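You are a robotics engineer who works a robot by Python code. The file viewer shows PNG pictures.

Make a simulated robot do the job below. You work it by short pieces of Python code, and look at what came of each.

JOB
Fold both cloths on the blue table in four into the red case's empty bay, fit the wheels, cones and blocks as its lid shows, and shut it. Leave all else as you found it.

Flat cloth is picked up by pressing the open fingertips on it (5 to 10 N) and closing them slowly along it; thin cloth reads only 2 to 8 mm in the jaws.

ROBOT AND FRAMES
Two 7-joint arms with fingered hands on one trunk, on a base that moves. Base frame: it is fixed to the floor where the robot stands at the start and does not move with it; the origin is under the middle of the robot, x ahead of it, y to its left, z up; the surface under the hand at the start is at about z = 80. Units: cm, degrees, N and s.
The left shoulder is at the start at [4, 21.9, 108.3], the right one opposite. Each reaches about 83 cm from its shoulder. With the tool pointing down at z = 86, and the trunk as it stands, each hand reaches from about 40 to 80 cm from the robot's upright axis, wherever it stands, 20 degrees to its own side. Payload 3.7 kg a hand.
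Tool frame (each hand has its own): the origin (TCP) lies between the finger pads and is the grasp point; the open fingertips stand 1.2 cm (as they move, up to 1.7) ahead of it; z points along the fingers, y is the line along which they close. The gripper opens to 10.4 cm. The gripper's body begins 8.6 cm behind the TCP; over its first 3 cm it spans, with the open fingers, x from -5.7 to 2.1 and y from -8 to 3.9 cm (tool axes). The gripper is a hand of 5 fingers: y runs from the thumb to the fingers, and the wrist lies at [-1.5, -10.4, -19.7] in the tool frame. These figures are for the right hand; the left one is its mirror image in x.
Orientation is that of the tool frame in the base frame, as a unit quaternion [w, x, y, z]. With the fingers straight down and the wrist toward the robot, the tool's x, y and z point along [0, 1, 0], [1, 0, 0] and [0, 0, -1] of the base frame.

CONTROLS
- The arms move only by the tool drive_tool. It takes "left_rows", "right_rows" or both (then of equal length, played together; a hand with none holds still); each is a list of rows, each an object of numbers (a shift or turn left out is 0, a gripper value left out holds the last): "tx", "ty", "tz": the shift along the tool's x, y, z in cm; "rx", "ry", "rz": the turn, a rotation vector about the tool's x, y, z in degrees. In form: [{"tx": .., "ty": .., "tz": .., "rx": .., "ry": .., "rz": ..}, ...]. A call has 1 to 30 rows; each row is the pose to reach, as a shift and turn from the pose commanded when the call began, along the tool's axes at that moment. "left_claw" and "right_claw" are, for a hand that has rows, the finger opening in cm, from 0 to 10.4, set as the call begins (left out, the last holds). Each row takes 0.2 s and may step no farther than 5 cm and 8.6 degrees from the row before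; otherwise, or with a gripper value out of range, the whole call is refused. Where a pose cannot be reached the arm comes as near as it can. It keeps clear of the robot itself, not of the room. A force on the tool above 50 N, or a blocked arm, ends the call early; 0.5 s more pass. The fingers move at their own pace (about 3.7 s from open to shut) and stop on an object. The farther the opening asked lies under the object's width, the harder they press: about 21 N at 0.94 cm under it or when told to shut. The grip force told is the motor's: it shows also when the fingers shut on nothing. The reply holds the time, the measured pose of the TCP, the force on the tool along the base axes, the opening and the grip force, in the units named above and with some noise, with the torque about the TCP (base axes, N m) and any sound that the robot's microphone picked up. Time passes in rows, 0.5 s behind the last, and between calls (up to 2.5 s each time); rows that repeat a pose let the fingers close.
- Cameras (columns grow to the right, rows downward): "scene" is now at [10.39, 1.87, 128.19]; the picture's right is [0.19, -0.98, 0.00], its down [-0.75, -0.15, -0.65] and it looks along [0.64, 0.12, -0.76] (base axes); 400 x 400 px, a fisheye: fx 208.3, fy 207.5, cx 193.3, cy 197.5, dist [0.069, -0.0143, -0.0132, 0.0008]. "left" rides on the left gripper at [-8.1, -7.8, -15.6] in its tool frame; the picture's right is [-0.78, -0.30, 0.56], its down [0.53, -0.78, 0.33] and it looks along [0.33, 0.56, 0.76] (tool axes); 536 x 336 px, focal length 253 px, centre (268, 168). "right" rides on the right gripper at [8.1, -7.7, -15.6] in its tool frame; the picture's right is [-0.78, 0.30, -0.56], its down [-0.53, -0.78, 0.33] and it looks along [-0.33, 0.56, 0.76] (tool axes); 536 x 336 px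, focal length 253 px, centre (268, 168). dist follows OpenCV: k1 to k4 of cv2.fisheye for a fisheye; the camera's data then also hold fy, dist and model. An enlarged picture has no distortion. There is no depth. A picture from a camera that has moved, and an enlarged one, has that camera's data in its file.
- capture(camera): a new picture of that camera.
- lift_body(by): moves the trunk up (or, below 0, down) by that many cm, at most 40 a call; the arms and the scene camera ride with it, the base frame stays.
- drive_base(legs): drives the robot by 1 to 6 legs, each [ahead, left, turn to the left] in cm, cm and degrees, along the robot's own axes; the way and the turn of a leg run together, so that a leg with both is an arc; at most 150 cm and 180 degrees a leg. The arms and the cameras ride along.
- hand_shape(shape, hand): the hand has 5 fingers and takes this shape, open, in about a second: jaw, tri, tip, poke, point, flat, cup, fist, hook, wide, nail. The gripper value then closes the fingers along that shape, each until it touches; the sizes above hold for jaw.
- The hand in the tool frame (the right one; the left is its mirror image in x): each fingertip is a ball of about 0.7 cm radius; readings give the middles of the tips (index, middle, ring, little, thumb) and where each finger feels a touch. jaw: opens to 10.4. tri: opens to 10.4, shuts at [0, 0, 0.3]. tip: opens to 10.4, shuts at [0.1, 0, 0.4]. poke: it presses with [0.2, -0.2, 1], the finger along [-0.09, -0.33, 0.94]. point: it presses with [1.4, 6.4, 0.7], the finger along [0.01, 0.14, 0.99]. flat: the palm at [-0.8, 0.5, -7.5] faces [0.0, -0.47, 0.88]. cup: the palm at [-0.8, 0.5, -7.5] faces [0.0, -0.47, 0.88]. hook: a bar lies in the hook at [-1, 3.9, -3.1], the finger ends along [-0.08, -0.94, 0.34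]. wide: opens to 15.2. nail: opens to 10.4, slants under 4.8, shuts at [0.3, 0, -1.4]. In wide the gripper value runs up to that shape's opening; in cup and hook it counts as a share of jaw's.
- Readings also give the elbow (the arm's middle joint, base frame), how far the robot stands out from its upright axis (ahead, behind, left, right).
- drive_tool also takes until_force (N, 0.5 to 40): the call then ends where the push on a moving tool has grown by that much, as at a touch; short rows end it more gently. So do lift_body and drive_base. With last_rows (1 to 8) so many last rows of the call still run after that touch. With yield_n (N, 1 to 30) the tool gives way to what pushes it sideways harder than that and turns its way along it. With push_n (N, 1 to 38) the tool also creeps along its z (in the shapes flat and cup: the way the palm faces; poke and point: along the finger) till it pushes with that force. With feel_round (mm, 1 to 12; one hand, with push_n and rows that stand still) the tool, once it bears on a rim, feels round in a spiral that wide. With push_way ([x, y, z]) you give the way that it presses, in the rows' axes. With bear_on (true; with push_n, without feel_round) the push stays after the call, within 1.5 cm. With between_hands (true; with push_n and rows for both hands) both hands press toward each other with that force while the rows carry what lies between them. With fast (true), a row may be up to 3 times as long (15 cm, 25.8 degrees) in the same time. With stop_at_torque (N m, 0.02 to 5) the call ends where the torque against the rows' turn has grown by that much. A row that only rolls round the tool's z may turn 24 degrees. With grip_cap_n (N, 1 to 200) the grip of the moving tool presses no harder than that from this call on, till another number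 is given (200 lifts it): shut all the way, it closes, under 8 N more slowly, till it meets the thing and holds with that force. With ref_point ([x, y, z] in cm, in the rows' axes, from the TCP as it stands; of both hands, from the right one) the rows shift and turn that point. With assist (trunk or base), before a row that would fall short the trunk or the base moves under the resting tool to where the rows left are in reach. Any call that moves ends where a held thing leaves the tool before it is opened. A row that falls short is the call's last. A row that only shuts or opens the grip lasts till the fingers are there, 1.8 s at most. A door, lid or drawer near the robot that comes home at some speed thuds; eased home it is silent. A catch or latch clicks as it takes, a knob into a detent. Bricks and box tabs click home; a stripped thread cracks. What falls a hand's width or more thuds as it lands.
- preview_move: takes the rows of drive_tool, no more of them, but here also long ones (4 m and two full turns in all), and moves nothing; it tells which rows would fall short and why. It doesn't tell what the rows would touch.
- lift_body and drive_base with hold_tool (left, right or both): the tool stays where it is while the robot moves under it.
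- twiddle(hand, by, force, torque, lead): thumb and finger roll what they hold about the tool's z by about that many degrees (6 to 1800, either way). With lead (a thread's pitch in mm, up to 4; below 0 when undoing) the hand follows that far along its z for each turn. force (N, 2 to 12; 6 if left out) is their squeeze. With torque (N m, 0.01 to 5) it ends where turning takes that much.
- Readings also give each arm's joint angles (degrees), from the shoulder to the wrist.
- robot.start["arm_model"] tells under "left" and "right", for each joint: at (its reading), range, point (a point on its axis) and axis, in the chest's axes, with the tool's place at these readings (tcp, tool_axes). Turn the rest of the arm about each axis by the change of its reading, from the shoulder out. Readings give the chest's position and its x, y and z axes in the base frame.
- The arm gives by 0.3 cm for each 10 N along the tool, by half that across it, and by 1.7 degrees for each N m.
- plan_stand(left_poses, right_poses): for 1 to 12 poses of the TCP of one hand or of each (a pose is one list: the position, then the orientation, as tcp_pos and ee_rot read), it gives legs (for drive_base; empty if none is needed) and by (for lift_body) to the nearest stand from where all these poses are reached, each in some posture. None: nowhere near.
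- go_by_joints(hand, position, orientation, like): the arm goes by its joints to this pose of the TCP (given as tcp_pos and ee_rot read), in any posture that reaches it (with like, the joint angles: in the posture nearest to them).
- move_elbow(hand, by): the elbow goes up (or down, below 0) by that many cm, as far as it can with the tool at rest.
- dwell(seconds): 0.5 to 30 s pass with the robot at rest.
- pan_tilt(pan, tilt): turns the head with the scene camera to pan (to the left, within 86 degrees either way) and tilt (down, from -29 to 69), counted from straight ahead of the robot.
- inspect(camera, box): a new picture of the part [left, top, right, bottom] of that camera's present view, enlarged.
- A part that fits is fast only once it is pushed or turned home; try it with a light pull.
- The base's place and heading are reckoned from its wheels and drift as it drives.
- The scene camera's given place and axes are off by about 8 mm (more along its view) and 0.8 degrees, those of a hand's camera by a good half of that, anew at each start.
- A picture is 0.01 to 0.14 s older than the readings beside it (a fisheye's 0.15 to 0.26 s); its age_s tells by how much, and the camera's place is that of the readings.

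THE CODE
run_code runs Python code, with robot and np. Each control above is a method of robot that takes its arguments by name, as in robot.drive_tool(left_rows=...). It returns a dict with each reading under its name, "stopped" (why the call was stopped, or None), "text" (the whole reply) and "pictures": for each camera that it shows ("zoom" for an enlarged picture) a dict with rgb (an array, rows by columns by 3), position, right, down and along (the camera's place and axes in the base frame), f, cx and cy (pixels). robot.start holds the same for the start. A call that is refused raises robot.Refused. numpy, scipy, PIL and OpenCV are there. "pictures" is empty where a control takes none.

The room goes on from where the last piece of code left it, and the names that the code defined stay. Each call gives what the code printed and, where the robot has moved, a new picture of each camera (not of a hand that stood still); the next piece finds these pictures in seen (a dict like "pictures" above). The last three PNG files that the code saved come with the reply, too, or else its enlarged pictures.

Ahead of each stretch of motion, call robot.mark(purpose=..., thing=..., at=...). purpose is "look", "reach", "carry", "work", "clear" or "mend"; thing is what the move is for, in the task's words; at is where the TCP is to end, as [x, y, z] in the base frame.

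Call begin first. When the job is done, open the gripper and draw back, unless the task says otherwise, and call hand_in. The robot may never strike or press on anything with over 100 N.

Request:
begin()

```text
The code runs in /workdir/runs/start0.
t: 0.0
left_tcp_pos: [38.49, 40.89, 98.01]
left_ee_rot: [-0.001, 0.709, 0.705, -0.003]
left_force: [0.0, 0.0, 0.0]
left_moment: [0.0, 0.0, 0.0]
left_opening: 10.35
left_finger_force: 0.0
left_shape: jaw
left_fingertips: [[-0.59, 5.86, 0.32], [1.04, 5.87, 0.42], [2.83, 5.99, -0.03], [4.29, 5.7, -1.96], [0.01, -5.97, 0.2]]
left_joint angles: [7.1, 73.9, 25.6, 122.3, 75.7, -93.2, 24.2]
left_elbow: [6.79, 52.6, 100.6]
right_tcp_pos: [42.62, 1.75, 103.3]
right_ee_rot: [-0.004, 0.708, 0.706, -0.003]
right_force: [0.0, 0.0, 0.0]
right_moment: [0.0, 0.0, 0.0]
right_opening: 10.38
right_finger_force: 0.0
right_shape: jaw
right_fingertips: [[0.59, 5.84, 0.29], [-1.11, 5.95, 0.39], [-2.82, 5.92, 0.02], [-4.26, 5.68, -1.94], [0.06, -5.94, 0.27]]
right_joint angles: [112.7, 16.9, -84.5, 109.0, -102.1, 95.4, -88.9]
right_elbow: [32.48, -29.2, 120.39]
trunk travel left (down, up): [-32.0, 15.1]
robot x, y, heading: [0.53, 0.24, 0.2]
stands out: [50.0, 39.0, 60.0, 35.0]
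chest position: [0.1, 0.19, 108.21]
chest axes: [[1.0, 0.0, -0.001], [0.0, 1.0, -0.0019], [0.001, 0.0019, 1.0]]
head pan, tilt: [11.2, 49.5]
at 0 s; pictures: scene, right, left
```

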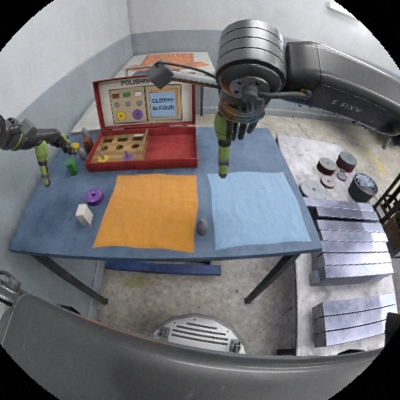

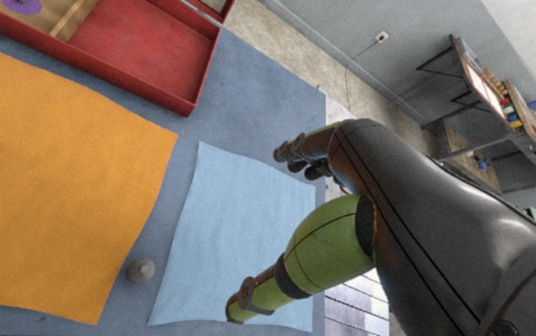

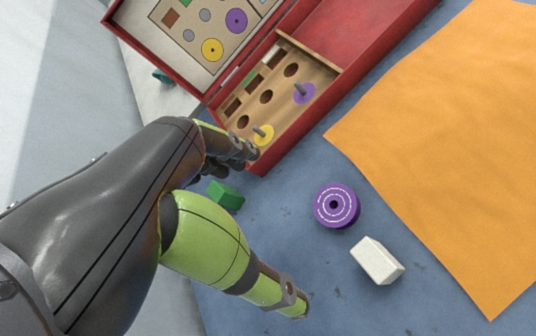

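```python
import os
from PIL import Image
print(robot.start.keys())
for k,v in robot.start['pictures'].items():
    print(k,{a:(b if a!='rgb' else b.shape) for a,b in v.items()})
print(robot.start['arm_model'])
r=robot.inspect(camera='scene',box=[80,70,210,180])
r2=robot.inspect(camera='scene',box=[20,110,140,240])
r3=robot.inspect(camera='scene',box=[80,130,330,290])
print(r['text'])
print({a:(b if a!='rgb' else b.shape) for a,b in r['pictures']['zoom'].items()})
```

```text
dict_keys(['stopped', 'text', 't', 'left_tcp_pos', 'left_ee_rot', 'left_force', 'left_moment', 'left_opening', 'left_finger_force', 'left_shape', 'left_fingertips', 'left_joint angles', 'left_elbow', 'right_tcp_pos', 'right_ee_rot', 'right_force', 'right_moment', 'right_opening', 'right_finger_force', 'right_shape', 'right_fingertips', 'right_joint angles', 'right_elbow', 'trunk travel left (down, up)', 'robot x, y, heading', 'stands out', 'chest position', 'chest axes', 'head pan, tilt', 'pictures', 'arm_model'])
scene {'position': array([ 10.39,   1.87, 128.19]), 'right': array([ 0.1937, -0.981 ,  0.0017]), 'down': array([-0.7472, -0.1486, -0.6478]), 'along': array([ 0.6358,  0.1243, -0.7618]), 'f': 208.3, 'cx': 193.3, 'cy': 197.5, 'fy': 207.5, 'dist': array([ 0.069 , -0.0143, -0.0132,  0.0008]), 'model': 'fisheye', 'age_s': 0.2, 'rgb': (400, 400, 3)}
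right {'position': array([ 35.01,   9.83, 118.95]), 'right': array([ 0.2978, -0.7786,  0.5524]), 'down': array([-0.7823, -0.5307, -0.3262]), 'along': array([ 0.5471, -0.335 , -0.7671]), 'f': 253.3, 'cx': 268.0, 'cy': 168.0, 'age_s': 0.09, 'rgb': (336, 536, 3)}
left {'position': array([ 30.76,  32.87, 113.63]), 'right': array([-0.3044, -0.7759, -0.5527]), 'down': array([-0.7743,  0.5394, -0.3309]), 'along': array([ 0.5548,  0.3272, -0.7649]), 'f': 253.3, 'cx': 268.0, 'cy': 168.0, 'age_s': 0.103, 'rgb': (336, 536, 3)}
{'left': {'at': [7.09, 73.86, 25.63, 122.33, 75.75, -93.19, 24.21], 'range': [[-66.0, 170.0], [-23.0, 147.0], [-147.0, 147.0], [2.0, 144.0], [-164.0, 164.0], [-115.0, 115.0], [-172.0, 172.0]], 'point': [[3.89, 14.86, 0.09], [3.89, 21.71, 0.1], [4.22, 30.86, -2.5], [6.68, 52.44, -7.54], [14.14, 50.31, -1.91], [27.95, 42.09, 9.83], [31.24, 42.07, 5.43]], 'axis': [[0.0, -1.0, -0.0019], [0.9922, -0.0002, 0.1244], [-0.0346, -0.9611, 0.274], [0.5369, -0.2491, -0.806], [-0.6937, 0.4133, -0.5898], [-0.3331, -0.9102, -0.246], [-0.599, 0.0028, 0.8007]], 'slides': [False, False, False, False, False, False, False], 'tcp': [38.32, 40.54, -9.93], 'tool_axes': [[0.0053, 1.0, 0.0004], [1.0, -0.0053, -0.0035], [-0.0035, 0.0005, -1.0]]}, 'right': {'at': [112.69, 16.88, -84.55, 108.95, -102.05, 95.41, -88.88], 'range': [[-66.0, 170.0], [-23.0, 147.0], [-147.0, 147.0], [2.0, 144.0], [-164.0, 164.0], [-115.0, 115.0], [-172.0, 172.0]], 'point': [[3.89, -15.27, 0.03], [3.89, -22.12, 0.02], [12.29, -24.89, 3.54], [32.34, -29.44, 12.15], [33.51, -20.05, 13.63], [32.13, -0.24, 15.03], [35.41, -0.22, 10.61]], 'axis': [[0.0, -1.0, -0.0019], [0.3867, 0.0017, -0.9222], [0.8825, -0.291, 0.3695], [-0.4104, -0.0926, 0.9072], [-0.0693, 0.9951, 0.0702], [-0.8035, -0.014, -0.5951], [0.5951, 0.0034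, -0.8036]], 'slides': [False, False, False, False, False, False, False], 'tcp': [42.42, 1.36, -4.77], 'tool_axes': [[0.0024, 1.0, 0.0061], [1.0, -0.0023, -0.0083], [-0.0083, 0.0061, -0.9999]]}}
2.52 times; it has an f, cx and cy of its own
{'position': array([ 10.39,   1.87, 128.19]), 'right': array([ 0.1937, -0.981 ,  0.0017]), 'down': array([-0.7472, -0.1486, -0.6478]), 'along': array([ 0.6358,  0.1243, -0.7618]), 'f': 524.1, 'cx': 352.8, 'cy': 421.2, 'age_s': 0.2, 'rgb': (400, 400, 3)}
at 0 s; pictures: 002_zoom.png, 003_zoom.png, 004_zoom.png
```

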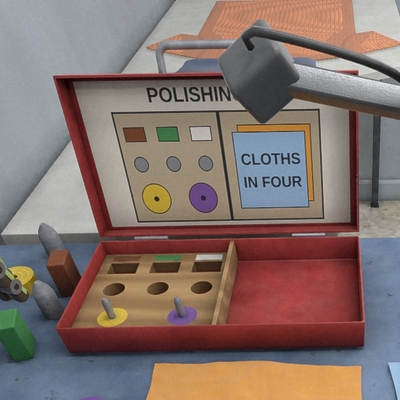

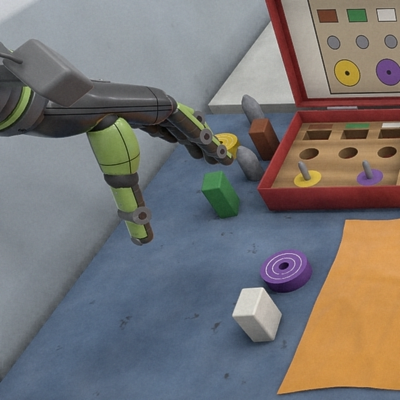

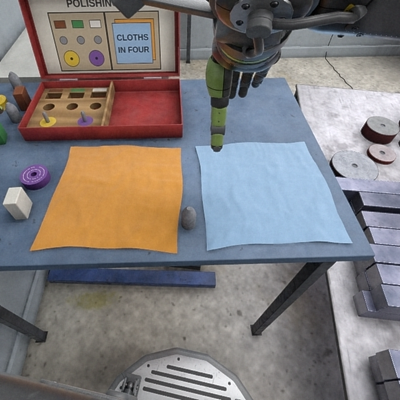

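```python
import cv2
def save(pic,name,scale=2):
    im=Image.fromarray(pic['rgb']); im=im.resize((im.width*scale,im.height*scale),Image.LANCZOS); im.save(name)
Z={}
Z['tray']=robot.inspect(camera='scene',box=[85,120,155,180])['pictures']['zoom']
Z['parts']=robot.inspect(camera='scene',box=[48,120,110,182])['pictures']['zoom']
Z['lid']=robot.inspect(camera='scene',box=[90,70,200,135])['pictures']['zoom']
for k in ['tray','parts','lid']:
    save(Z[k],k+'.png'); print(k,{a:(b if a!='rgb' else b.shape) for a,b in Z[k].items()})
```

```text
tray {'position': array([ 10.39,   1.87, 128.19]), 'right': array([ 0.1937, -0.981 ,  0.0017]), 'down': array([-0.7472, -0.1486, -0.6478]), 'along': array([ 0.6358,  0.1243, -0.7618]), 'f': 1000.1, 'cx': 585.9, 'cy': 453.1, 'age_s': 0.2, 'rgb': (400, 400, 3)}
parts {'position': array([ 10.39,   1.87, 128.19]), 'right': array([ 0.1937, -0.981 ,  0.0017]), 'down': array([-0.7472, -0.1486, -0.6478]), 'along': array([ 0.6358,  0.1243, -0.7618]), 'f': 931.3, 'cx': 789.7, 'cy': 447.8, 'age_s': 0.2, 'rgb': (400, 400, 3)}
lid {'position': array([ 10.39,   1.87, 128.19]), 'right': array([ 0.1937, -0.981 ,  0.0017]), 'down': array([-0.7472, -0.1486, -0.6478]), 'along': array([ 0.6358,  0.1243, -0.7618]), 'f': 626.5, 'cx': 377.1, 'cy': 530.3, 'age_s': 0.2, 'rgb': (400, 400, 3)}
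at 0 s; pictures: tray.png, parts.png, lid.png
```

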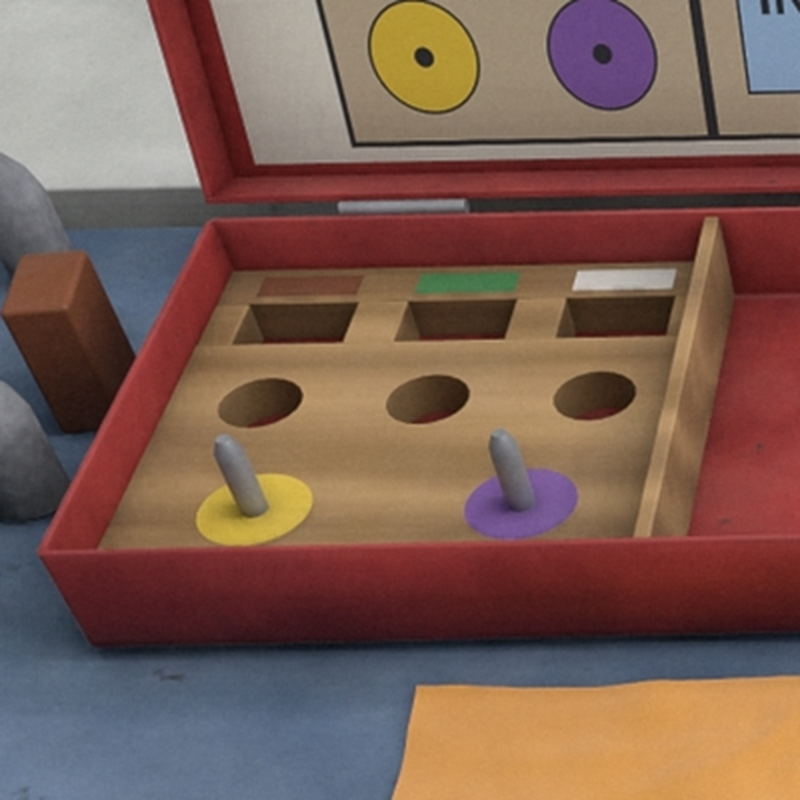

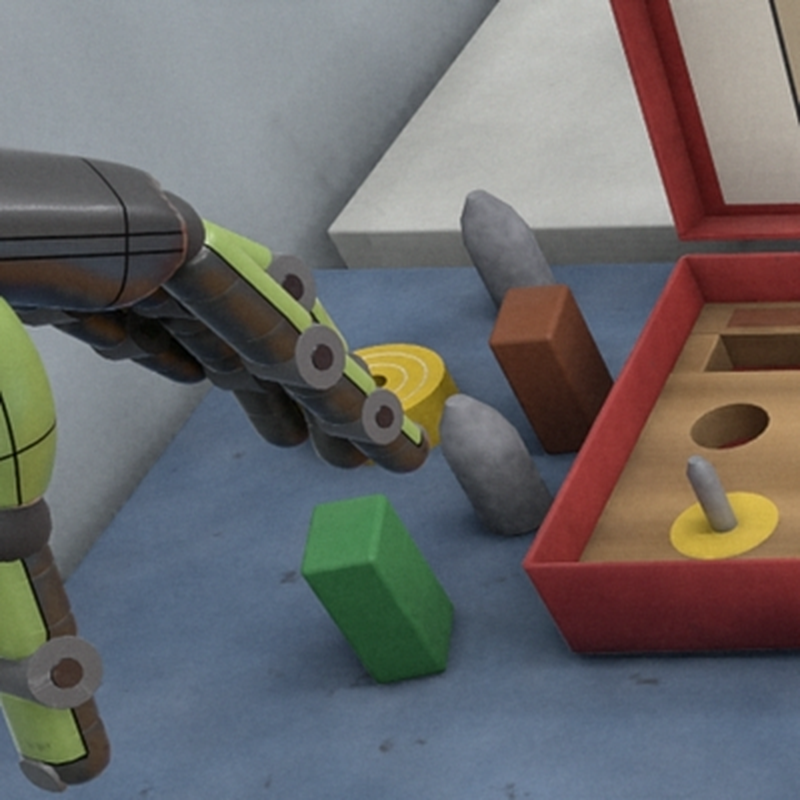

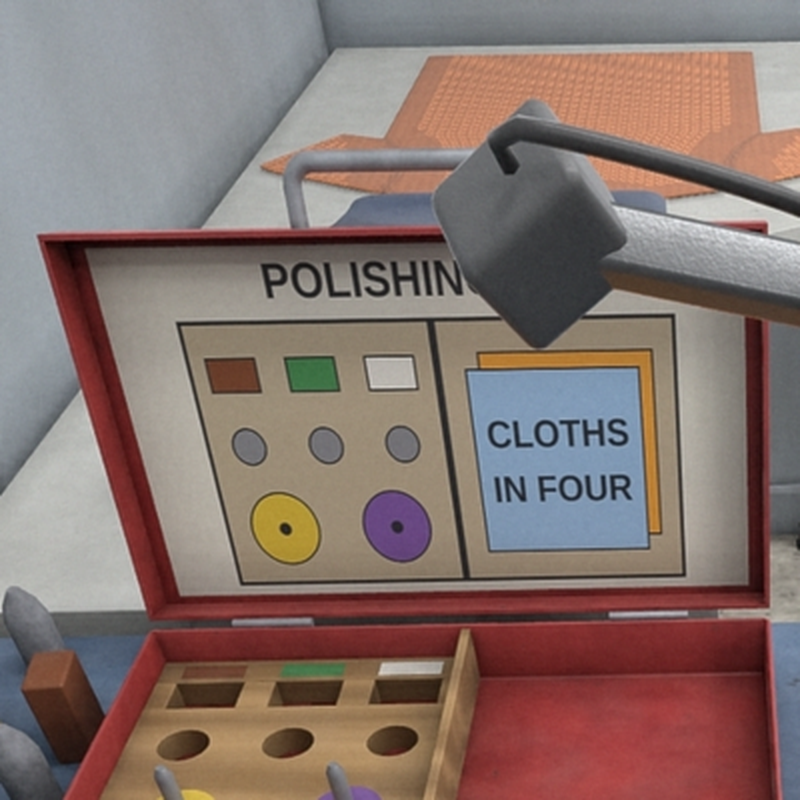

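```python
def ray(p,u,v):
    x=(u-p['cx'])/p['f']; y=(v-p['cy'])/p.get('fy',p['f'])
    if p.get('model')=='fisheye':
        td=np.hypot(x,y); k=p['dist']; t=td
        for _ in range(30):
            t=t-(t*(1+k[0]*t**2+k[1]*t**4+k[2]*t**6+k[3]*t**8)-td)/(1+3*k[0]*t**2+5*k[1]*t**4+7*k[2]*t**6+9*k[3]*t**8)
        s=np.tan(t)/max(td,1e-9); x*=s;y*=s
    d=np.array(p['along'])+x*np.array(p['right'])+y*np.array(p['down'])
    return np.array(p['position'],float),d/np.linalg.norm(d)
def onz(p,u,v,z):
    o,d=ray(p,u,v); return o+d*(z-o[2])/d[2]
def proj(p,P):
    q=np.array(P,float)-p['position']; x=q@p['right'];y=q@p['down'];z=q@p['along']
    if p.get('model')=='fisheye':
        r=np.hypot(x,y);t=np.arctan2(r,z);k=p['dist'];td=t*(1+k[0]*t**2+k[1]*t**4+k[2]*t**6+k[3]*t**8)
        return np.array([p['cx']+p['f']*td*x/r,p['cy']+p['fy']*td*y/r])
    return np.array([p['cx']+p['f']*x/z,p['cy']+p['f']*y/z])
def tri(*obs):
    A=np.zeros((3,3));b=np.zeros(3);rs=[]
    for p,u,v in obs:
        o,d=ray(p,u,v);M=np.eye(3)-np.outer(d,d);A+=M;b+=M@o;rs.append((o,M))
    X=np.linalg.solve(A,b)
    return X.round(2),[round(float(np.linalg.norm(M@(X-o))),2) for o,M in rs]
def zoom(cam,box,name=None,scale=2):
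    p=robot.inspect(camera=cam,box=[int(b) for b in box])['pictures']['zoom']
    if name: save(p,name+'.png',scale); Z[name]=p
    return p
np.set_printoptions(suppress=True,precision=2,linewidth=160)
S0=robot.start['pictures']
zoom('left',[190,20,360,190],'L0tray')
zoom('left',[290,170,420,300],'L0parts')
zoom('right',[0,0,340,336],'R0')
for k in ['L0tray','L0parts','R0']: print(Z[k]['rgb'].shape,Z[k]['f'])
```

```text
(336, 536, 3) 500.6
(336, 536, 3) 654.6
(336, 536, 3) 253.3
at 0 s; pictures: L0tray.png, L0parts.png, R0.png
```

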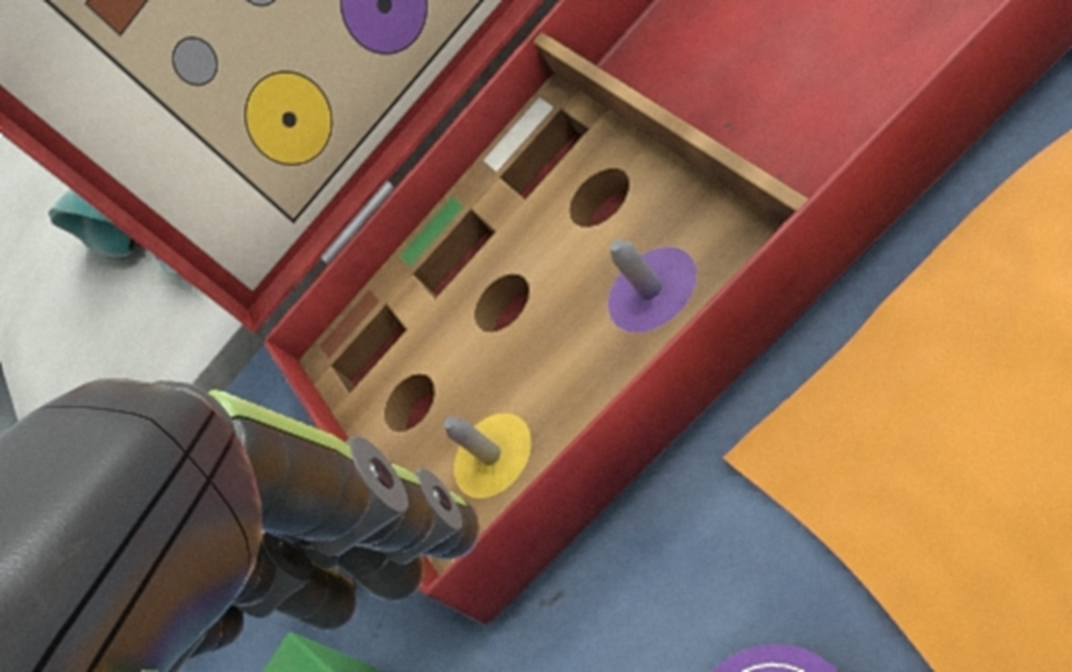

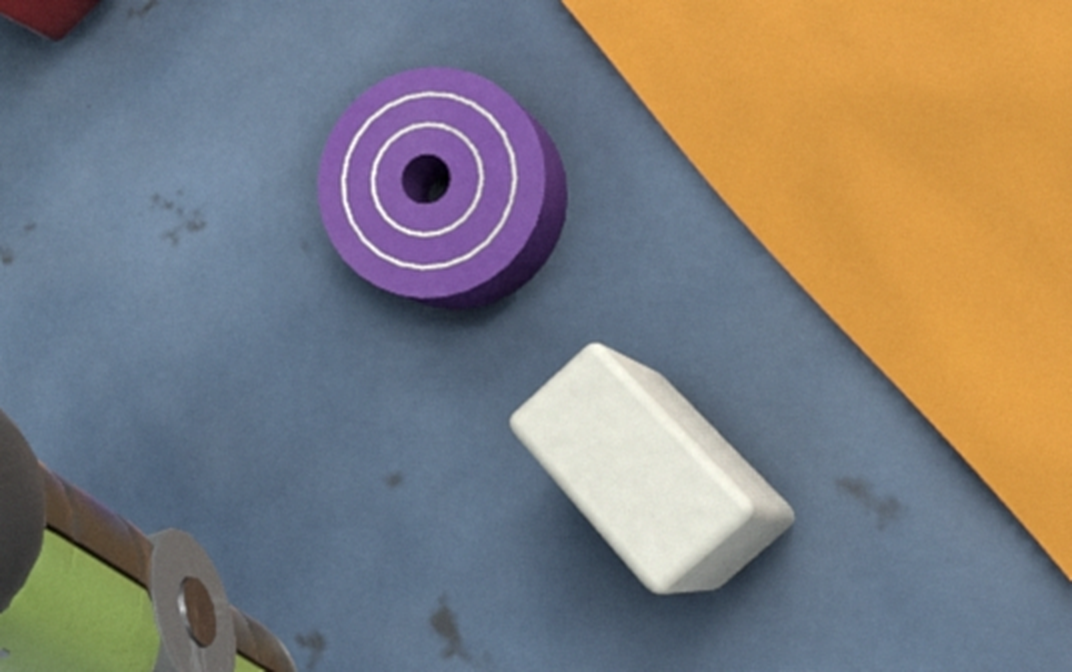

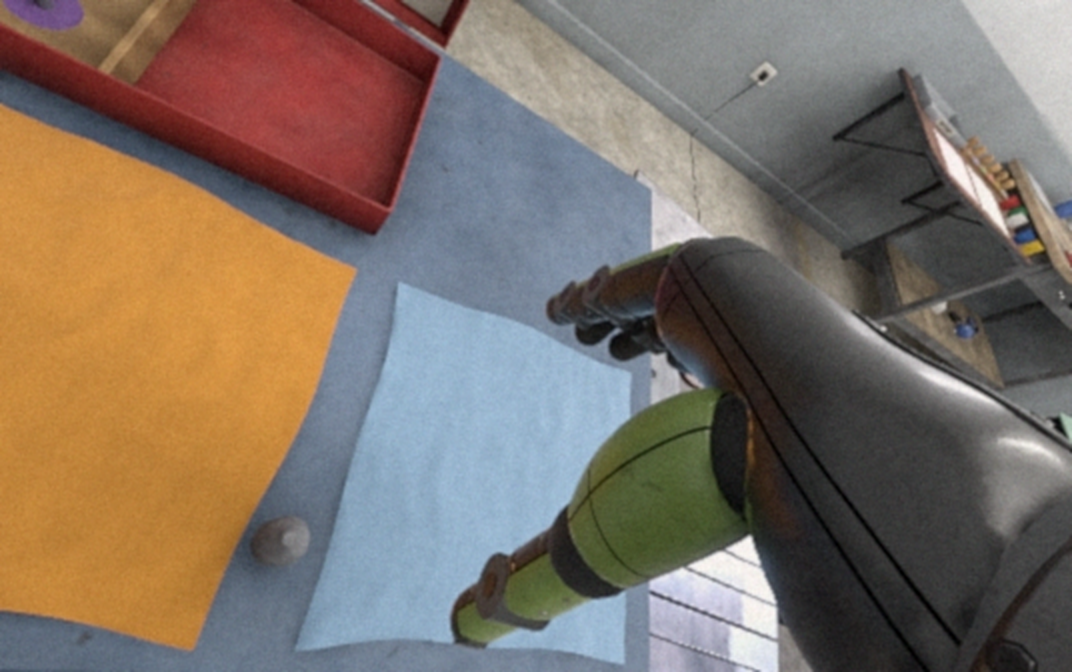

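```python
zoom('scene',[85,160,215,260],'Sorange')
zoom('scene',[190,160,325,260],'Sblue')
zoom('scene',[135,112,215,180],'Sbay')
```

```text
at 0 s; pictures: Sorange.png, Sblue.png, Sbay.png
```

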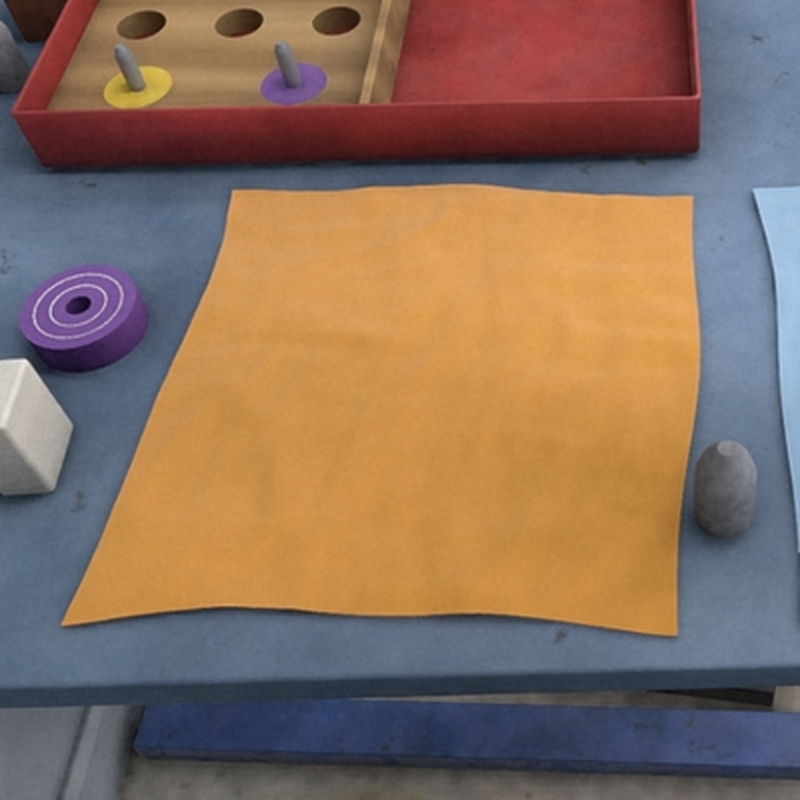

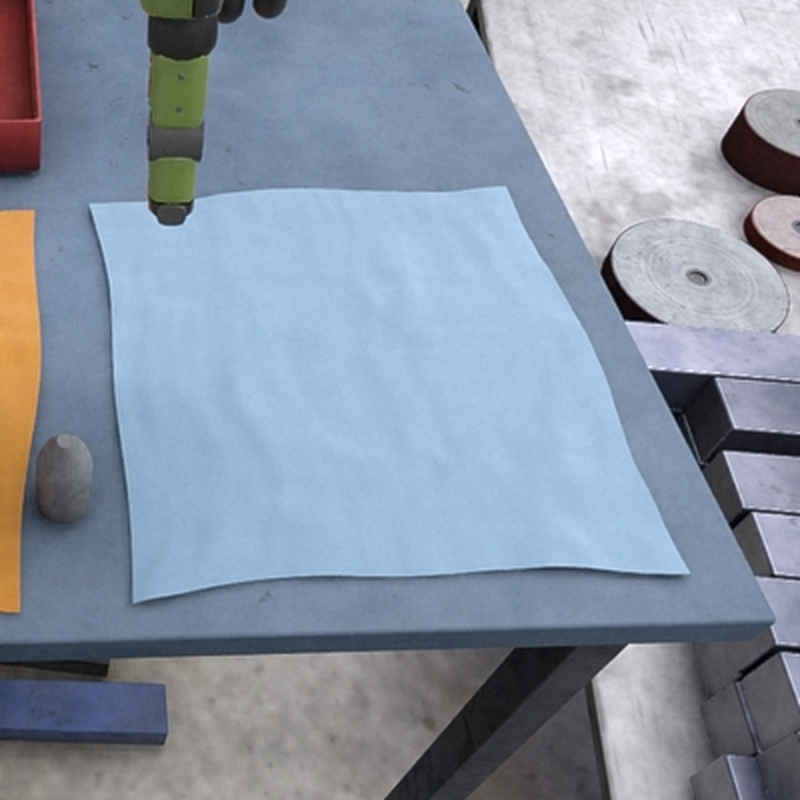

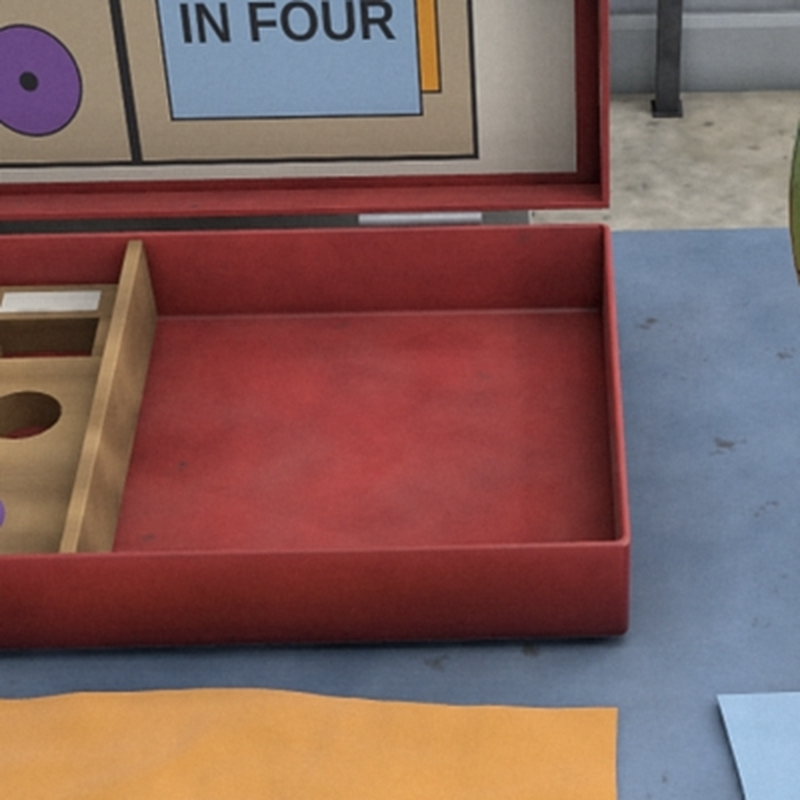

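```python
zoom('scene',[62,175,122,235],'Snear')
zoom('left',[0,0,536,336],'L0')
zoom('scene',[175,200,235,260],'Scone')
```

```text
at 0 s; pictures: Snear.png, L0.png, Scone.png
```

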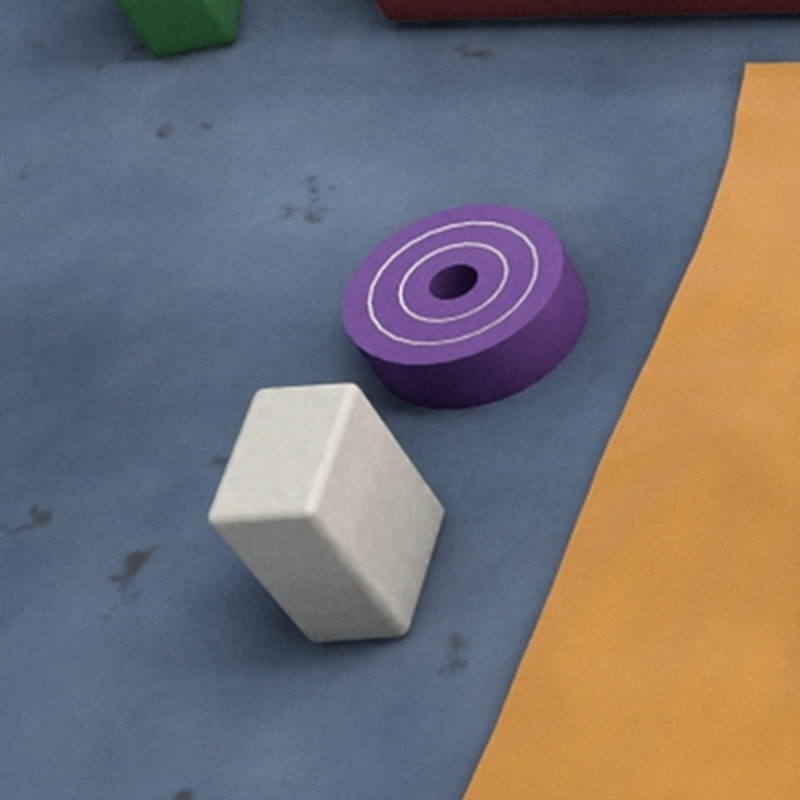

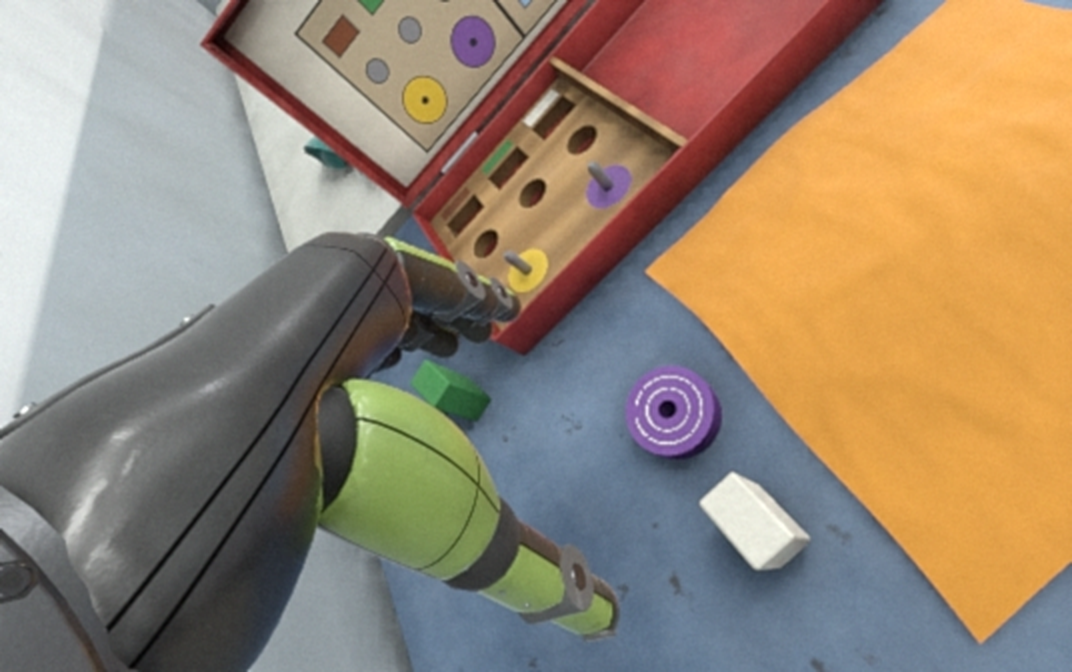

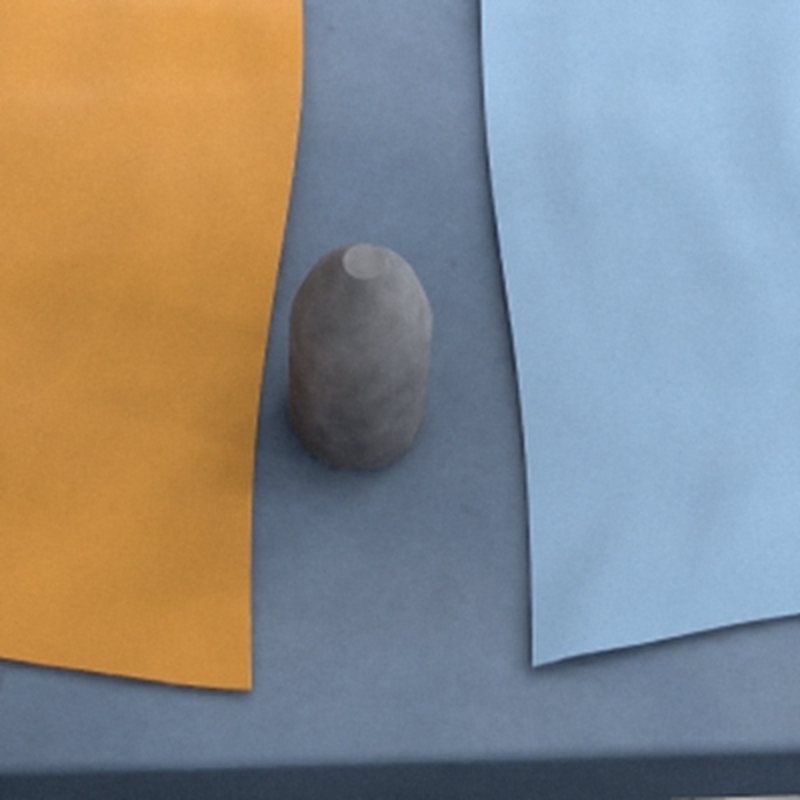

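```python
def O(n,u,v): return (Z[n],(u+0.5)/2-0.5+0.5,(v+0.5)/2-0.5+0.5)
def O(n,u,v): return (Z[n],u/2,v/2)
T=lambda *a: tri(*[O(*x) for x in a])
print('or FL',T(('Sorange',232,190),('L0',646,271)), T(('Sorange',232,190),('L0tray',724,458)))
print('or NL',T(('Sorange',62,626),('L0',982,643)))
print('or FR',T(('Sorange',693,197),('R0',357,269)))
print('or NR',T(('Sorange',677,636),('R0',193,650)))
print('bl FL',T(('Sblue',89,204),('R0',399,282)))
print('bl NL',T(('Sblue',134,603),('R0',296,651)))
print('bl NR',T(('Sblue',690,574),('R0',624,664)))
print('bl FR',T(('Sblue',506,186),('R0',631,374)))
print('case FR top near',T(('Sbay',628,541),('R0',390,212)))
print('case FR bot near',T(('Sbay',626,634),('R0',375,234)))
print('case R top far',T(('Sbay',608,226),('R0',442,56)))
print('case L bot near',T(('tray',92,646),('L0tray',486,623)))
print('case L top near',T(('tray',40,551),('L0tray',425,592)))
print('case L top far',T(('tray',211,220),('L0tray',265,341)))
print('div far',T(('tray',711,218),('L0tray',538,38)))
print('div near',T(('tray',644,537),('L0tray',802,205)))
print('pegY top',T(('tray',223,440),('L0tray',450,424)))
print('pegY base',T(('tray',255,508),('L0tray',492,456)))
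print('pegP top',T(('tray',498,435),('L0tray',618,247)))
print('pegP base',T(('tray',521,503),('L0tray',652,290)))
print('h1',T(('tray',260,402),('L0tray',409,402)))
print('h2',T(('tray',427,399),('L0tray',502,302)))
print('h3',T(('tray',594,396),('L0tray',599,197)))
print('purple',T(('Snear',453,282),('L0parts',426,179)))
print('white',T(('Snear',258,391),('L0parts',511,421)),T(('Snear',355,385),('L0parts',597,344)),T(('Snear',314,515),('L0parts',752,510)),T(('Snear',210,519),('L0parts',657,592)))
print('cone',T(('Scone',362,261),('R0',290,540)))
print('lid TL',T(('lid',39,236),('L0',202,44)))
print('lid BL',T(('lid',148,618),('L0',405,202)))
```

```text
or FL (array([53.29, 36.18, 81.84]), [0.29, 0.29]) (array([53.39, 36.27, 81.71]), [0.31, 0.31])
or NL (array([27.02, 32.02, 81.59]), [0.35, 0.35])
or FR (array([55.83,  9.98, 84.07]), [0.26, 0.26])
or NR (array([31.32,  5.99, 82.84]), [0.18, 0.18])
bl FL (array([56.81,  6.89, 84.27]), [0.3, 0.3])
bl NL (array([32.72,  0.98, 82.91]), [0.2, 0.2])
bl NR (array([ 38.98, -23.98,  82.84]), [0.4, 0.4])
bl FR (array([ 63.72, -17.75,  83.44]), [0.63, 0.63])
case FR top near (array([58.37, 10.23, 88.89]), [0.32, 0.32])
case FR bot near (array([59.31, 10.34, 84.22]), [0.28, 0.28])
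case R top far (array([73.06, 13.72, 90.84]), [0.39, 0.39])
case L bot near (array([53.31, 48.13, 81.57]), [0.22, 0.22])
case L top near (array([53.38, 48.22, 85.61]), [0.25, 0.25])
case L top far (array([73.07, 52.7 , 85.49]), [0.26, 0.26])
div far (array([76.7 , 33.33, 85.59]), [0.37, 0.37])
div near (array([57.95, 29.09, 85.44]), [0.35, 0.35])
pegY top (array([58.97, 44.31, 86.48]), [0.26, 0.26])
pegY base (array([58.96, 44.27, 83.56]), [0.3, 0.3])
pegP top (array([60.84, 35.13, 86.61]), [0.3, 0.3])
pegP base (array([60.88, 35.12, 83.67]), [0.33, 0.33])
h1 (array([64.79, 47.07, 83.56]), [0.26, 0.26])
h2 (array([65.99, 40.96, 83.67]), [0.29, 0.29])
h3 (array([67.35, 34.95, 83.66]), [0.31, 0.31])
purple (array([42.57, 39.22, 83.28]), [0.28, 0.28])
white (array([36.11, 39.21, 86.7 ]), [0.25, 0.25]) (array([36.69, 37.02, 86.71]), [0.27, 0.27]) (array([33.14, 36.07, 86.54]), [0.32, 0.32]) (array([32.53, 38.2 , 86.7 ]), [0.3, 0.3])
cone (array([37.39,  5.14, 88.05]), [0.18, 0.18])
lid TL (array([ 77.94,  53.7 , 105.62]), [0.25, 0.25])
lid BL (array([72.42, 52.01, 87.09]), [0.02, 0.02])
at 0 s; pictures: none, as the robot has not moved
```

```python
zoom('left',[400,200,536,336],'L0cl')
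zoom('scene',[0,100,100,200],'Slh')
zoom('scene',[200,80,300,180],'Srh')
```

```text
at 0 s; pictures: L0cl.png, Slh.png, Srh.png
```

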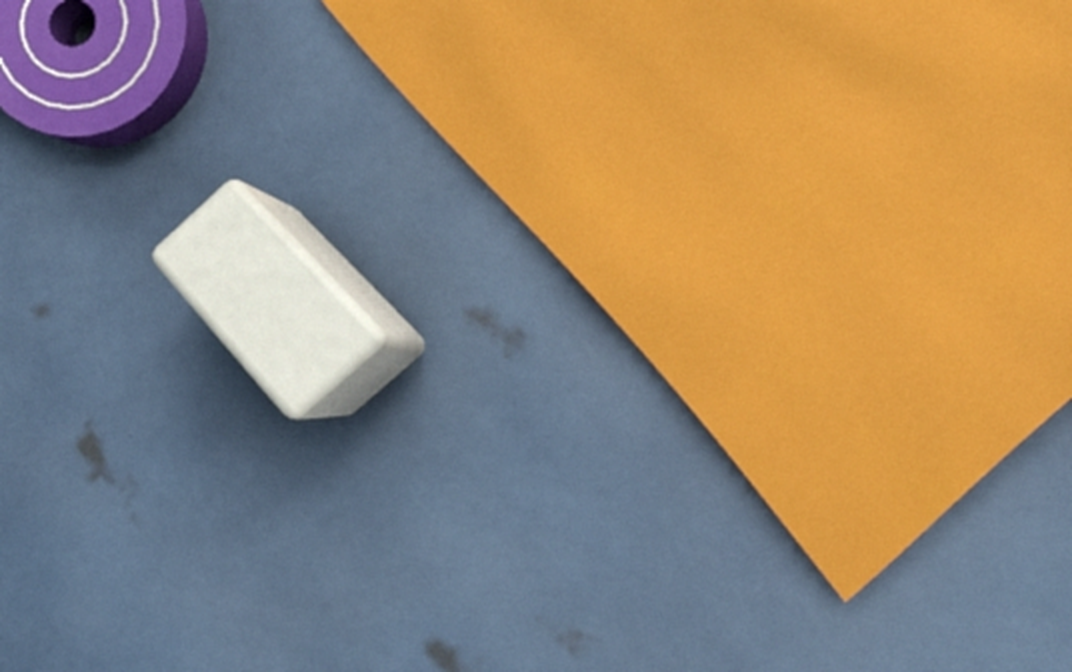

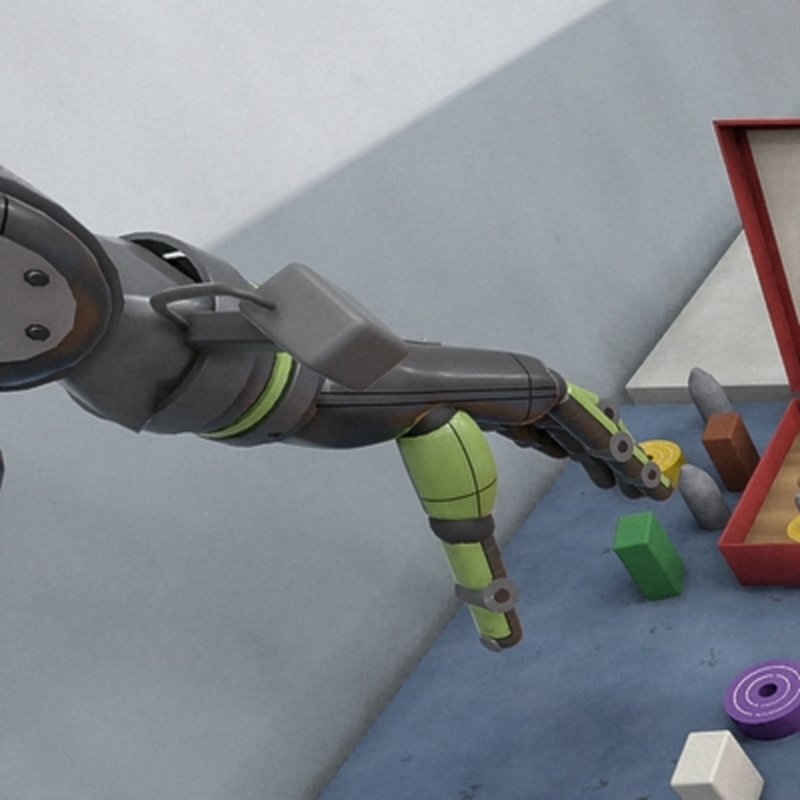

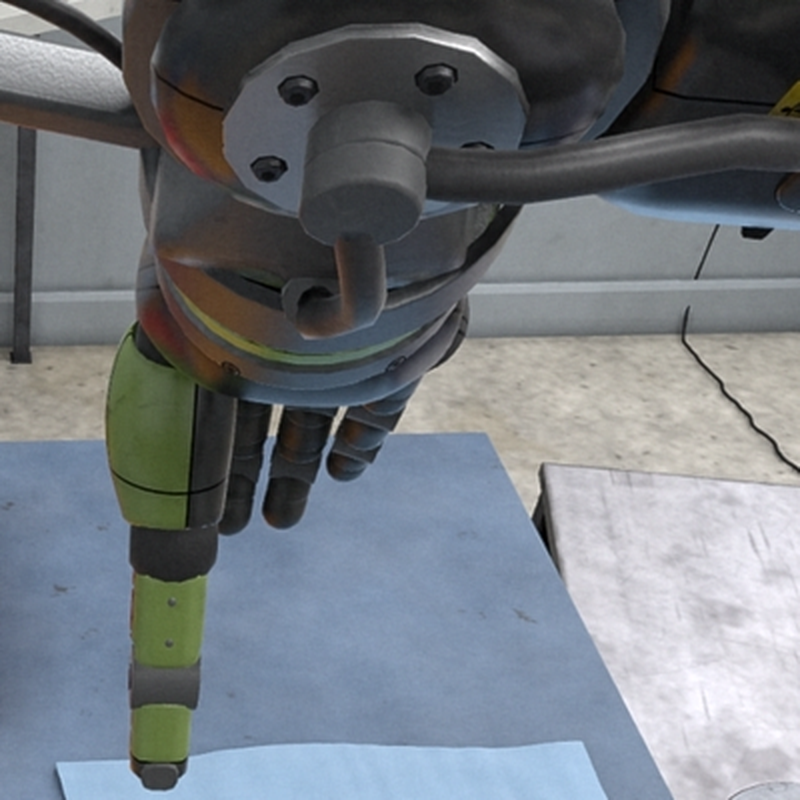

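```python
from scipy.spatial.transform import Rotation as Rot, Slerp
from scipy.optimize import least_squares
def q2R(q): return Rot.from_quat([q[1],q[2],q[3],q[0]]).as_matrix()
def R2q(R):
    q=Rot.from_matrix(R).as_quat(); return [float(q[3]),float(q[0]),float(q[1]),float(q[2])]
CAL={'scene':np.zeros(6),'left':np.zeros(6),'right':np.zeros(6)}
def corr(p,c):
    M=np.array([p['right'],p['down'],p['along']],float).T
    U_,_,Vt=np.linalg.svd(M); M=U_@Vt
    M2=M@Rot.from_rotvec(np.radians(c[3:6])).as_matrix()
    q=dict(p); q['position']=np.array(p['position'])+M@c[:3]; q['right'],q['down'],q['along']=M2.T
    return q
CAM={}
for n in Z: CAM[n]='left' if n.startswith('L0') else 'right' if n.startswith('R0') else 'scene'
OBS={
'oFL':[('Sorange',232,190),('L0tray',724,458)],'oNL':[('Sorange',62,626),('L0cl',846,602)],
'oFR':[('Sorange',693,197),('R0',357,269)],'oNR':[('Scone',251,690),('R0',193,650)],
'bFL':[('Sblue',89,204),('R0',399,282)],'bNL':[('Scone',533,666),('R0',296,651)],
'bNR':[('Sblue',690,574),('R0',624,664)],'bFR':[('Sblue',506,186),('R0',631,374)],
'cNRt':[('Sbay',629,542),('R0',390,212)],'cNRb':[('Sbay',627,634),('R0',375,234)],'cFRt':[('Sbay',608,226),('R0',442,56)],
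'cNLb':[('tray',92,646),('L0tray',486,623)],'cNLt':[('tray',40,551),('L0tray',425,592)],'cFLt':[('tray',211,220),('L0tray',265,341)],
'divF':[('tray',711,218),('L0tray',538,38)],'divN':[('tray',644,537),('L0tray',802,205),('R0',103,72)],
'pYt':[('tray',223,440),('L0tray',450,424)],'pYb':[('tray',255,508),('L0tray',492,456)],
'pPt':[('tray',498,435),('L0tray',618,247)],'pPb':[('tray',521,503),('L0tray',652,290)],
'h1':[('tray',260,402),('L0tray',409,402)],'h2':[('tray',427,399),('L0tray',502,302)],'h3':[('tray',594,396),('L0tray',599,197)],
'purple':[('Snear',453,282),('L0parts',426,179)],
'w1':[('Snear',258,391),('L0parts',511,421)],'w2':[('Snear',355,385),('L0parts',597,344)],'w3':[('Snear',314,515),('L0parts',752,510)],'w4':[('Snear',210,519),('L0parts',657,592)],
'cone0':[('Scone',362,261),('R0',292,540)],'lidTL':[('lid',39,236),('L0',202,44)],
}
st=robot.start
def tipw(r,h,i): return np.array(r[h+'_tcp_pos'])+q2R(r[h+'_ee_rot'])@np.array(r[h+'_fingertips'][i])
KNOWN=[('Srh',160,765,tipw(st,'right',4),0.35),('Slh',502,630,tipw(st,'left',4),0.35),('Slh',658,487,tipw(st,'left',0),0.35),
 ('R0',470,625,tipw(st,'right',4),0.2),('R0',562,308,tipw(st,'right',0),0.2),('L0',597,617,tipw(st,'left',4),0.2),('L0',506,306,tipw(st,'left',0),0.2)]
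for n,u,v,P,s in KNOWN: print(n,(u,v),proj(Z[n],P)*2)
SAMEZ=[(['oFL','oNL','oFR','oNR','bFL','bNL','bNR','bFR','cNRb','cNLb'],0.12),(['cNRt','cFRt','cNLt','cFLt'],0.05),(['pYb','pPb','h1','h2','h3'],0.04),(['w1','w2','w3','w4'],0.08)]
VERT=[('pYt','pYb'),('pPt','pPb'),('cNRt','cNRb'),('cNLt','cNLb')]
def perp(p,u,v,X):
    o,d=ray(p,u/2,v/2); w=X-o; a=np.cross(d,p['down']); a/=np.linalg.norm(a); b=np.cross(d,a)
    return np.array([w@a,w@b]),np.linalg.norm(w)
def BA(extra=None):
    names=list(OBS); X0=np.array([T(*OBS[n])[0] for n in names])
    def unpack(x): return {c:x[6*i:6*i+6] for i,c in enumerate(['scene','left','right'])},dict(zip(names,x[18:].reshape(-1,3)))
    def f(x):
        C,P=unpack(x); cp={n:corr(Z[n],C[CAM[n]]) for n in CAM}; r=[]
        r+=list(C['scene']/[.5,.5,.8,.5,.5,.5])+list(C['left']/[.35,.35,.45,.35,.35,.35])+list(C['right']/[.35,.35,.45,.35,.35,.35])
        for n in names:
            for (im,u,v) in OBS[n]:
                e,d=perp(cp[im],u,v,P[n]); r+=list(e/(d*1.0/Z[im]['f']))
        for im,u,v,X,s in KNOWN: r+=list(perp(cp[im],u,v,X)[0]/s)
        for g,s in SAMEZ:
            z=np.array([P[n][2] for n in g]); r+=list((z-z.mean())/s)
        for a,b in VERT: r+=list((P[a]-P[b])[:2]/0.08)
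        if extra: r+=extra(P)
        return np.array(r)
    s=least_squares(f,np.r_[np.zeros(18),X0.ravel()],loss='soft_l1'); print('cost',s.cost,len(s.fun))
    return unpack(s.x)
C,P=BA(); print(C)
for n in P: print(n,P[n])
```

```text
Srh (160, 765) [156.2  786.17]
Slh (502, 630) [502.87 644.3 ]
Slh (658, 487) [663.97 500.12]
R0 (470, 625) [470.62 596.89]
R0 (562, 308) [559.16 305.82]
L0 (597, 617) [598.43 601.13]
L0 (506, 306) [512.1  307.57]
cost 9.310376465936606 185
{'scene': array([ 0.08,  0.22,  0.26, -0.65, -0.19,  0.41]), 'left': array([ 0.17, -0.04,  0.65, -0.13,  0.03, -0.19]), 'right': array([-0.08, -0.27,  0.47,  0.07,  0.14,  0.25])}
oFL [53.65 36.51 80.64]
oNL [27.   32.28 80.62]
oFR [58.13 10.22 80.61]
oNR [31.59  6.02 80.6 ]
bFL [59.35  6.9  80.62]
bNL [33.06  0.87 80.62]
bNR [ 39.51 -25.13  80.63]
bFR [ 65.81 -19.08  80.63]
cNRt [61.93 10.53 84.77]
cNRb [61.94 10.54 80.62]
cFRt [81.27 14.84 84.77]
cNLb [53.51 48.45 80.6 ]
cNLt [53.52 48.45 84.77]
cFLt [72.97 52.73 84.77]
divF [77.03 33.51 84.53]
divN [58.14 29.24 84.5 ]
pYt [59.09 44.48 85.66]
pYb [59.1  44.48 82.7 ]
pPt [61.08 35.32 85.66]
pPb [61.09 35.31 82.7 ]
h1 [64.89 47.25 82.7 ]
h2 [66.21 41.17 82.7 ]
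h3 [67.55 35.12 82.7 ]
purple [42.72 39.47 82.35]
w1 [36.24 39.48 85.77]
w2 [36.82 37.27 85.78]
w3 [33.21 36.29 85.72]
w4 [32.62 38.48 85.78]
cone0 [38.01  5.11 85.87]
lidTL [ 78.08  53.78 104.81]
at 0 s; pictures: none, as the robot has not moved
```

```python
CAL.update(C)
TH=np.radians(12.5)
Rz=lambda a: Rot.from_euler('z',a,degrees=True).as_matrix()
RT=Rz(12.5)
def W(u,v,z): return RT@np.array([u,v,z],float)
def Tb(p): return RT.T@np.array(p,float)
def cz(n): return corr(Z[n],CAL[CAM[n]])
def G(n,u,v,z): return Tb(onz(cz(n),u/2,v/2,z))
for n in P: print(n,Tb(P[n]))
z0=80.5
print('table near edge',G('Sorange',0,685,z0),G('Sorange',790,668,z0),G('Sblue',772,621,z0),'right edge',G('Sblue',470,10,z0))
print('green top',[G('parts',*a,85.7) for a in [(316,503),(384,495),(374,563),(303,568)]])
print('brown top',[G('parts',*a,85.7) for a in [(506,289),(568,286),(555,340),(491,343)]])
print('cones',G('parts',455,402,85.87),G('parts',475,196,85.87),'yellow',G('parts',376,381,82.35))
print('pockets',[G('tray',*a,82.7) for a in [(248,305),(358,302),(344,341),(231,344),(410,301),(517,299),(505,338),(394,341),(568,297),(676,295),(667,335),(556,338)]])
print('hole',G('tray',218,406,82.7),G('tray',303,398,82.7))
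print('lid',G('lid',768,222,104.8),G('lid',39,236,104.8))
print('table left edge',G('Slh',322,795,z0),G('Slh',575,450,z0),'far',G('Slh',640,405,z0))
AM=st['arm_model']
def fk(h,q):
    m=AM[h]; R=np.eye(3); t=np.zeros(3); pts=[]
    for i in range(7):
        a=np.array(m['axis'][i]);a/=np.linalg.norm(a);p=np.array(m['point'][i])
        pts.append(R@p+t)
        Ri=Rot.from_rotvec(a*np.radians(q[i]-m['at'][i])).as_matrix()
        t=t+R@(p-Ri@p); R=R@Ri
    return R@np.array(m['tcp'])+t,R@np.array(m['tool_axes']).T,pts
for h in ['left','right']:
    p,R,pts=fk(h,AM[h]['at']); print(np.linalg.norm(pts[3]-pts[1]),np.linalg.norm(pts[5]-pts[3]))
```

```text
oFL [60.28 24.03 80.64]
oNL [33.34 25.67 80.62]
oFR [58.96 -2.6  80.61]
oNR [32.15 -0.96 80.6 ]
bFL [59.44 -6.11 80.62]
bNL [32.46 -6.3  80.62]
bNR [ 33.13 -33.09  80.63]
bFR [ 60.12 -32.87  80.63]
cNRt [62.75 -3.13 84.77]
cNRb [62.75 -3.12 80.62]
cFRt [82.56 -3.1  84.77]
cNLb [62.72 35.72 80.6 ]
cNLt [62.73 35.72 84.77]
cFLt [82.65 35.69 84.77]
divF [82.46 16.04 84.53]
divN [63.09 15.96 84.5 ]
pYt [67.32 30.64 85.66]
pYb [67.32 30.63 82.7 ]
pPt [67.28 21.26 85.66]
pPb [67.29 21.25 82.7 ]
h1 [73.58 32.09 82.7 ]
h2 [73.55 25.87 82.7 ]
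h3 [73.55 19.67 82.7 ]
purple [50.25 29.29 82.35]
w1 [43.93 30.7  85.77]
w2 [44.02 28.41 85.78]
w3 [40.28 28.24 85.72]
w4 [40.17 30.51 85.78]
cone0 [38.21 -3.24 85.87]
lidTL [ 87.87  35.61 104.81]
table near edge [30.84 27.49 80.5 ] [30.62 -5.67 80.5 ] [ 30.75 -35.97  80.5 ] right edge [ 79.69 -36.47  80.5 ]
green top [array([65.3 , 43.63, 85.7 ]), array([65.68, 41.35, 85.7 ]), array([61.9 , 40.25, 85.7 ]), array([61.71, 42.62, 85.7 ])]
brown top [array([78.92, 41.48, 85.7 ]), array([79.05, 39.02, 85.7 ]), array([75.23, 38.31, 85.7 ]), array([75.11, 40.77, 85.7 ])]
cones [71.   40.63 85.87] [85.89 45.09 85.87] yellow [77.66 47.9  82.35]
pockets [array([79.91, 34.22, 82.7 ]), array([79.96, 29.93, 82.7 ]), array([77.35, 29.86, 82.7 ]), array([77.3 , 34.17, 82.7 ]), array([79.96, 27.89, 82.7 ]), array([79.95, 23.69, 82.7 ]), array([77.33, 23.68, 82.7 ]), array([77.28, 27.92, 82.7 ]), array([80.02, 21.7 , 82.7 ]), array([80.01, 17.46, 82.7 ]), array([77.31, 17.45, 82.7 ]), array([77.26, 21.71, 82.7 ])]
hole [73.37 33.58 82.7 ] [73.75 30.53 82.7 ]
lid [ 88.43  -3.19 104.8 ] [ 87.99  35.68 104.8 ]
table left edge [43.74 56.72 80.5 ] [81.78 57.06 80.5 ] far [89.17 53.98 80.5 ]
31.788151880850197 29.347100367838724
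31.78241337595369 29.342435140935393
at 0 s; pictures: none, as the robot has not moved
```

```python
from scipy.interpolate import PchipInterpolator
import matplotlib
```

```text
Traceback (most recent call last):
  File "code10", line 3, in <module>
    import matplotlib
ModuleNotFoundError: No module named 'matplotlib'
at 0 s; pictures: none, as the robot has not moved
```

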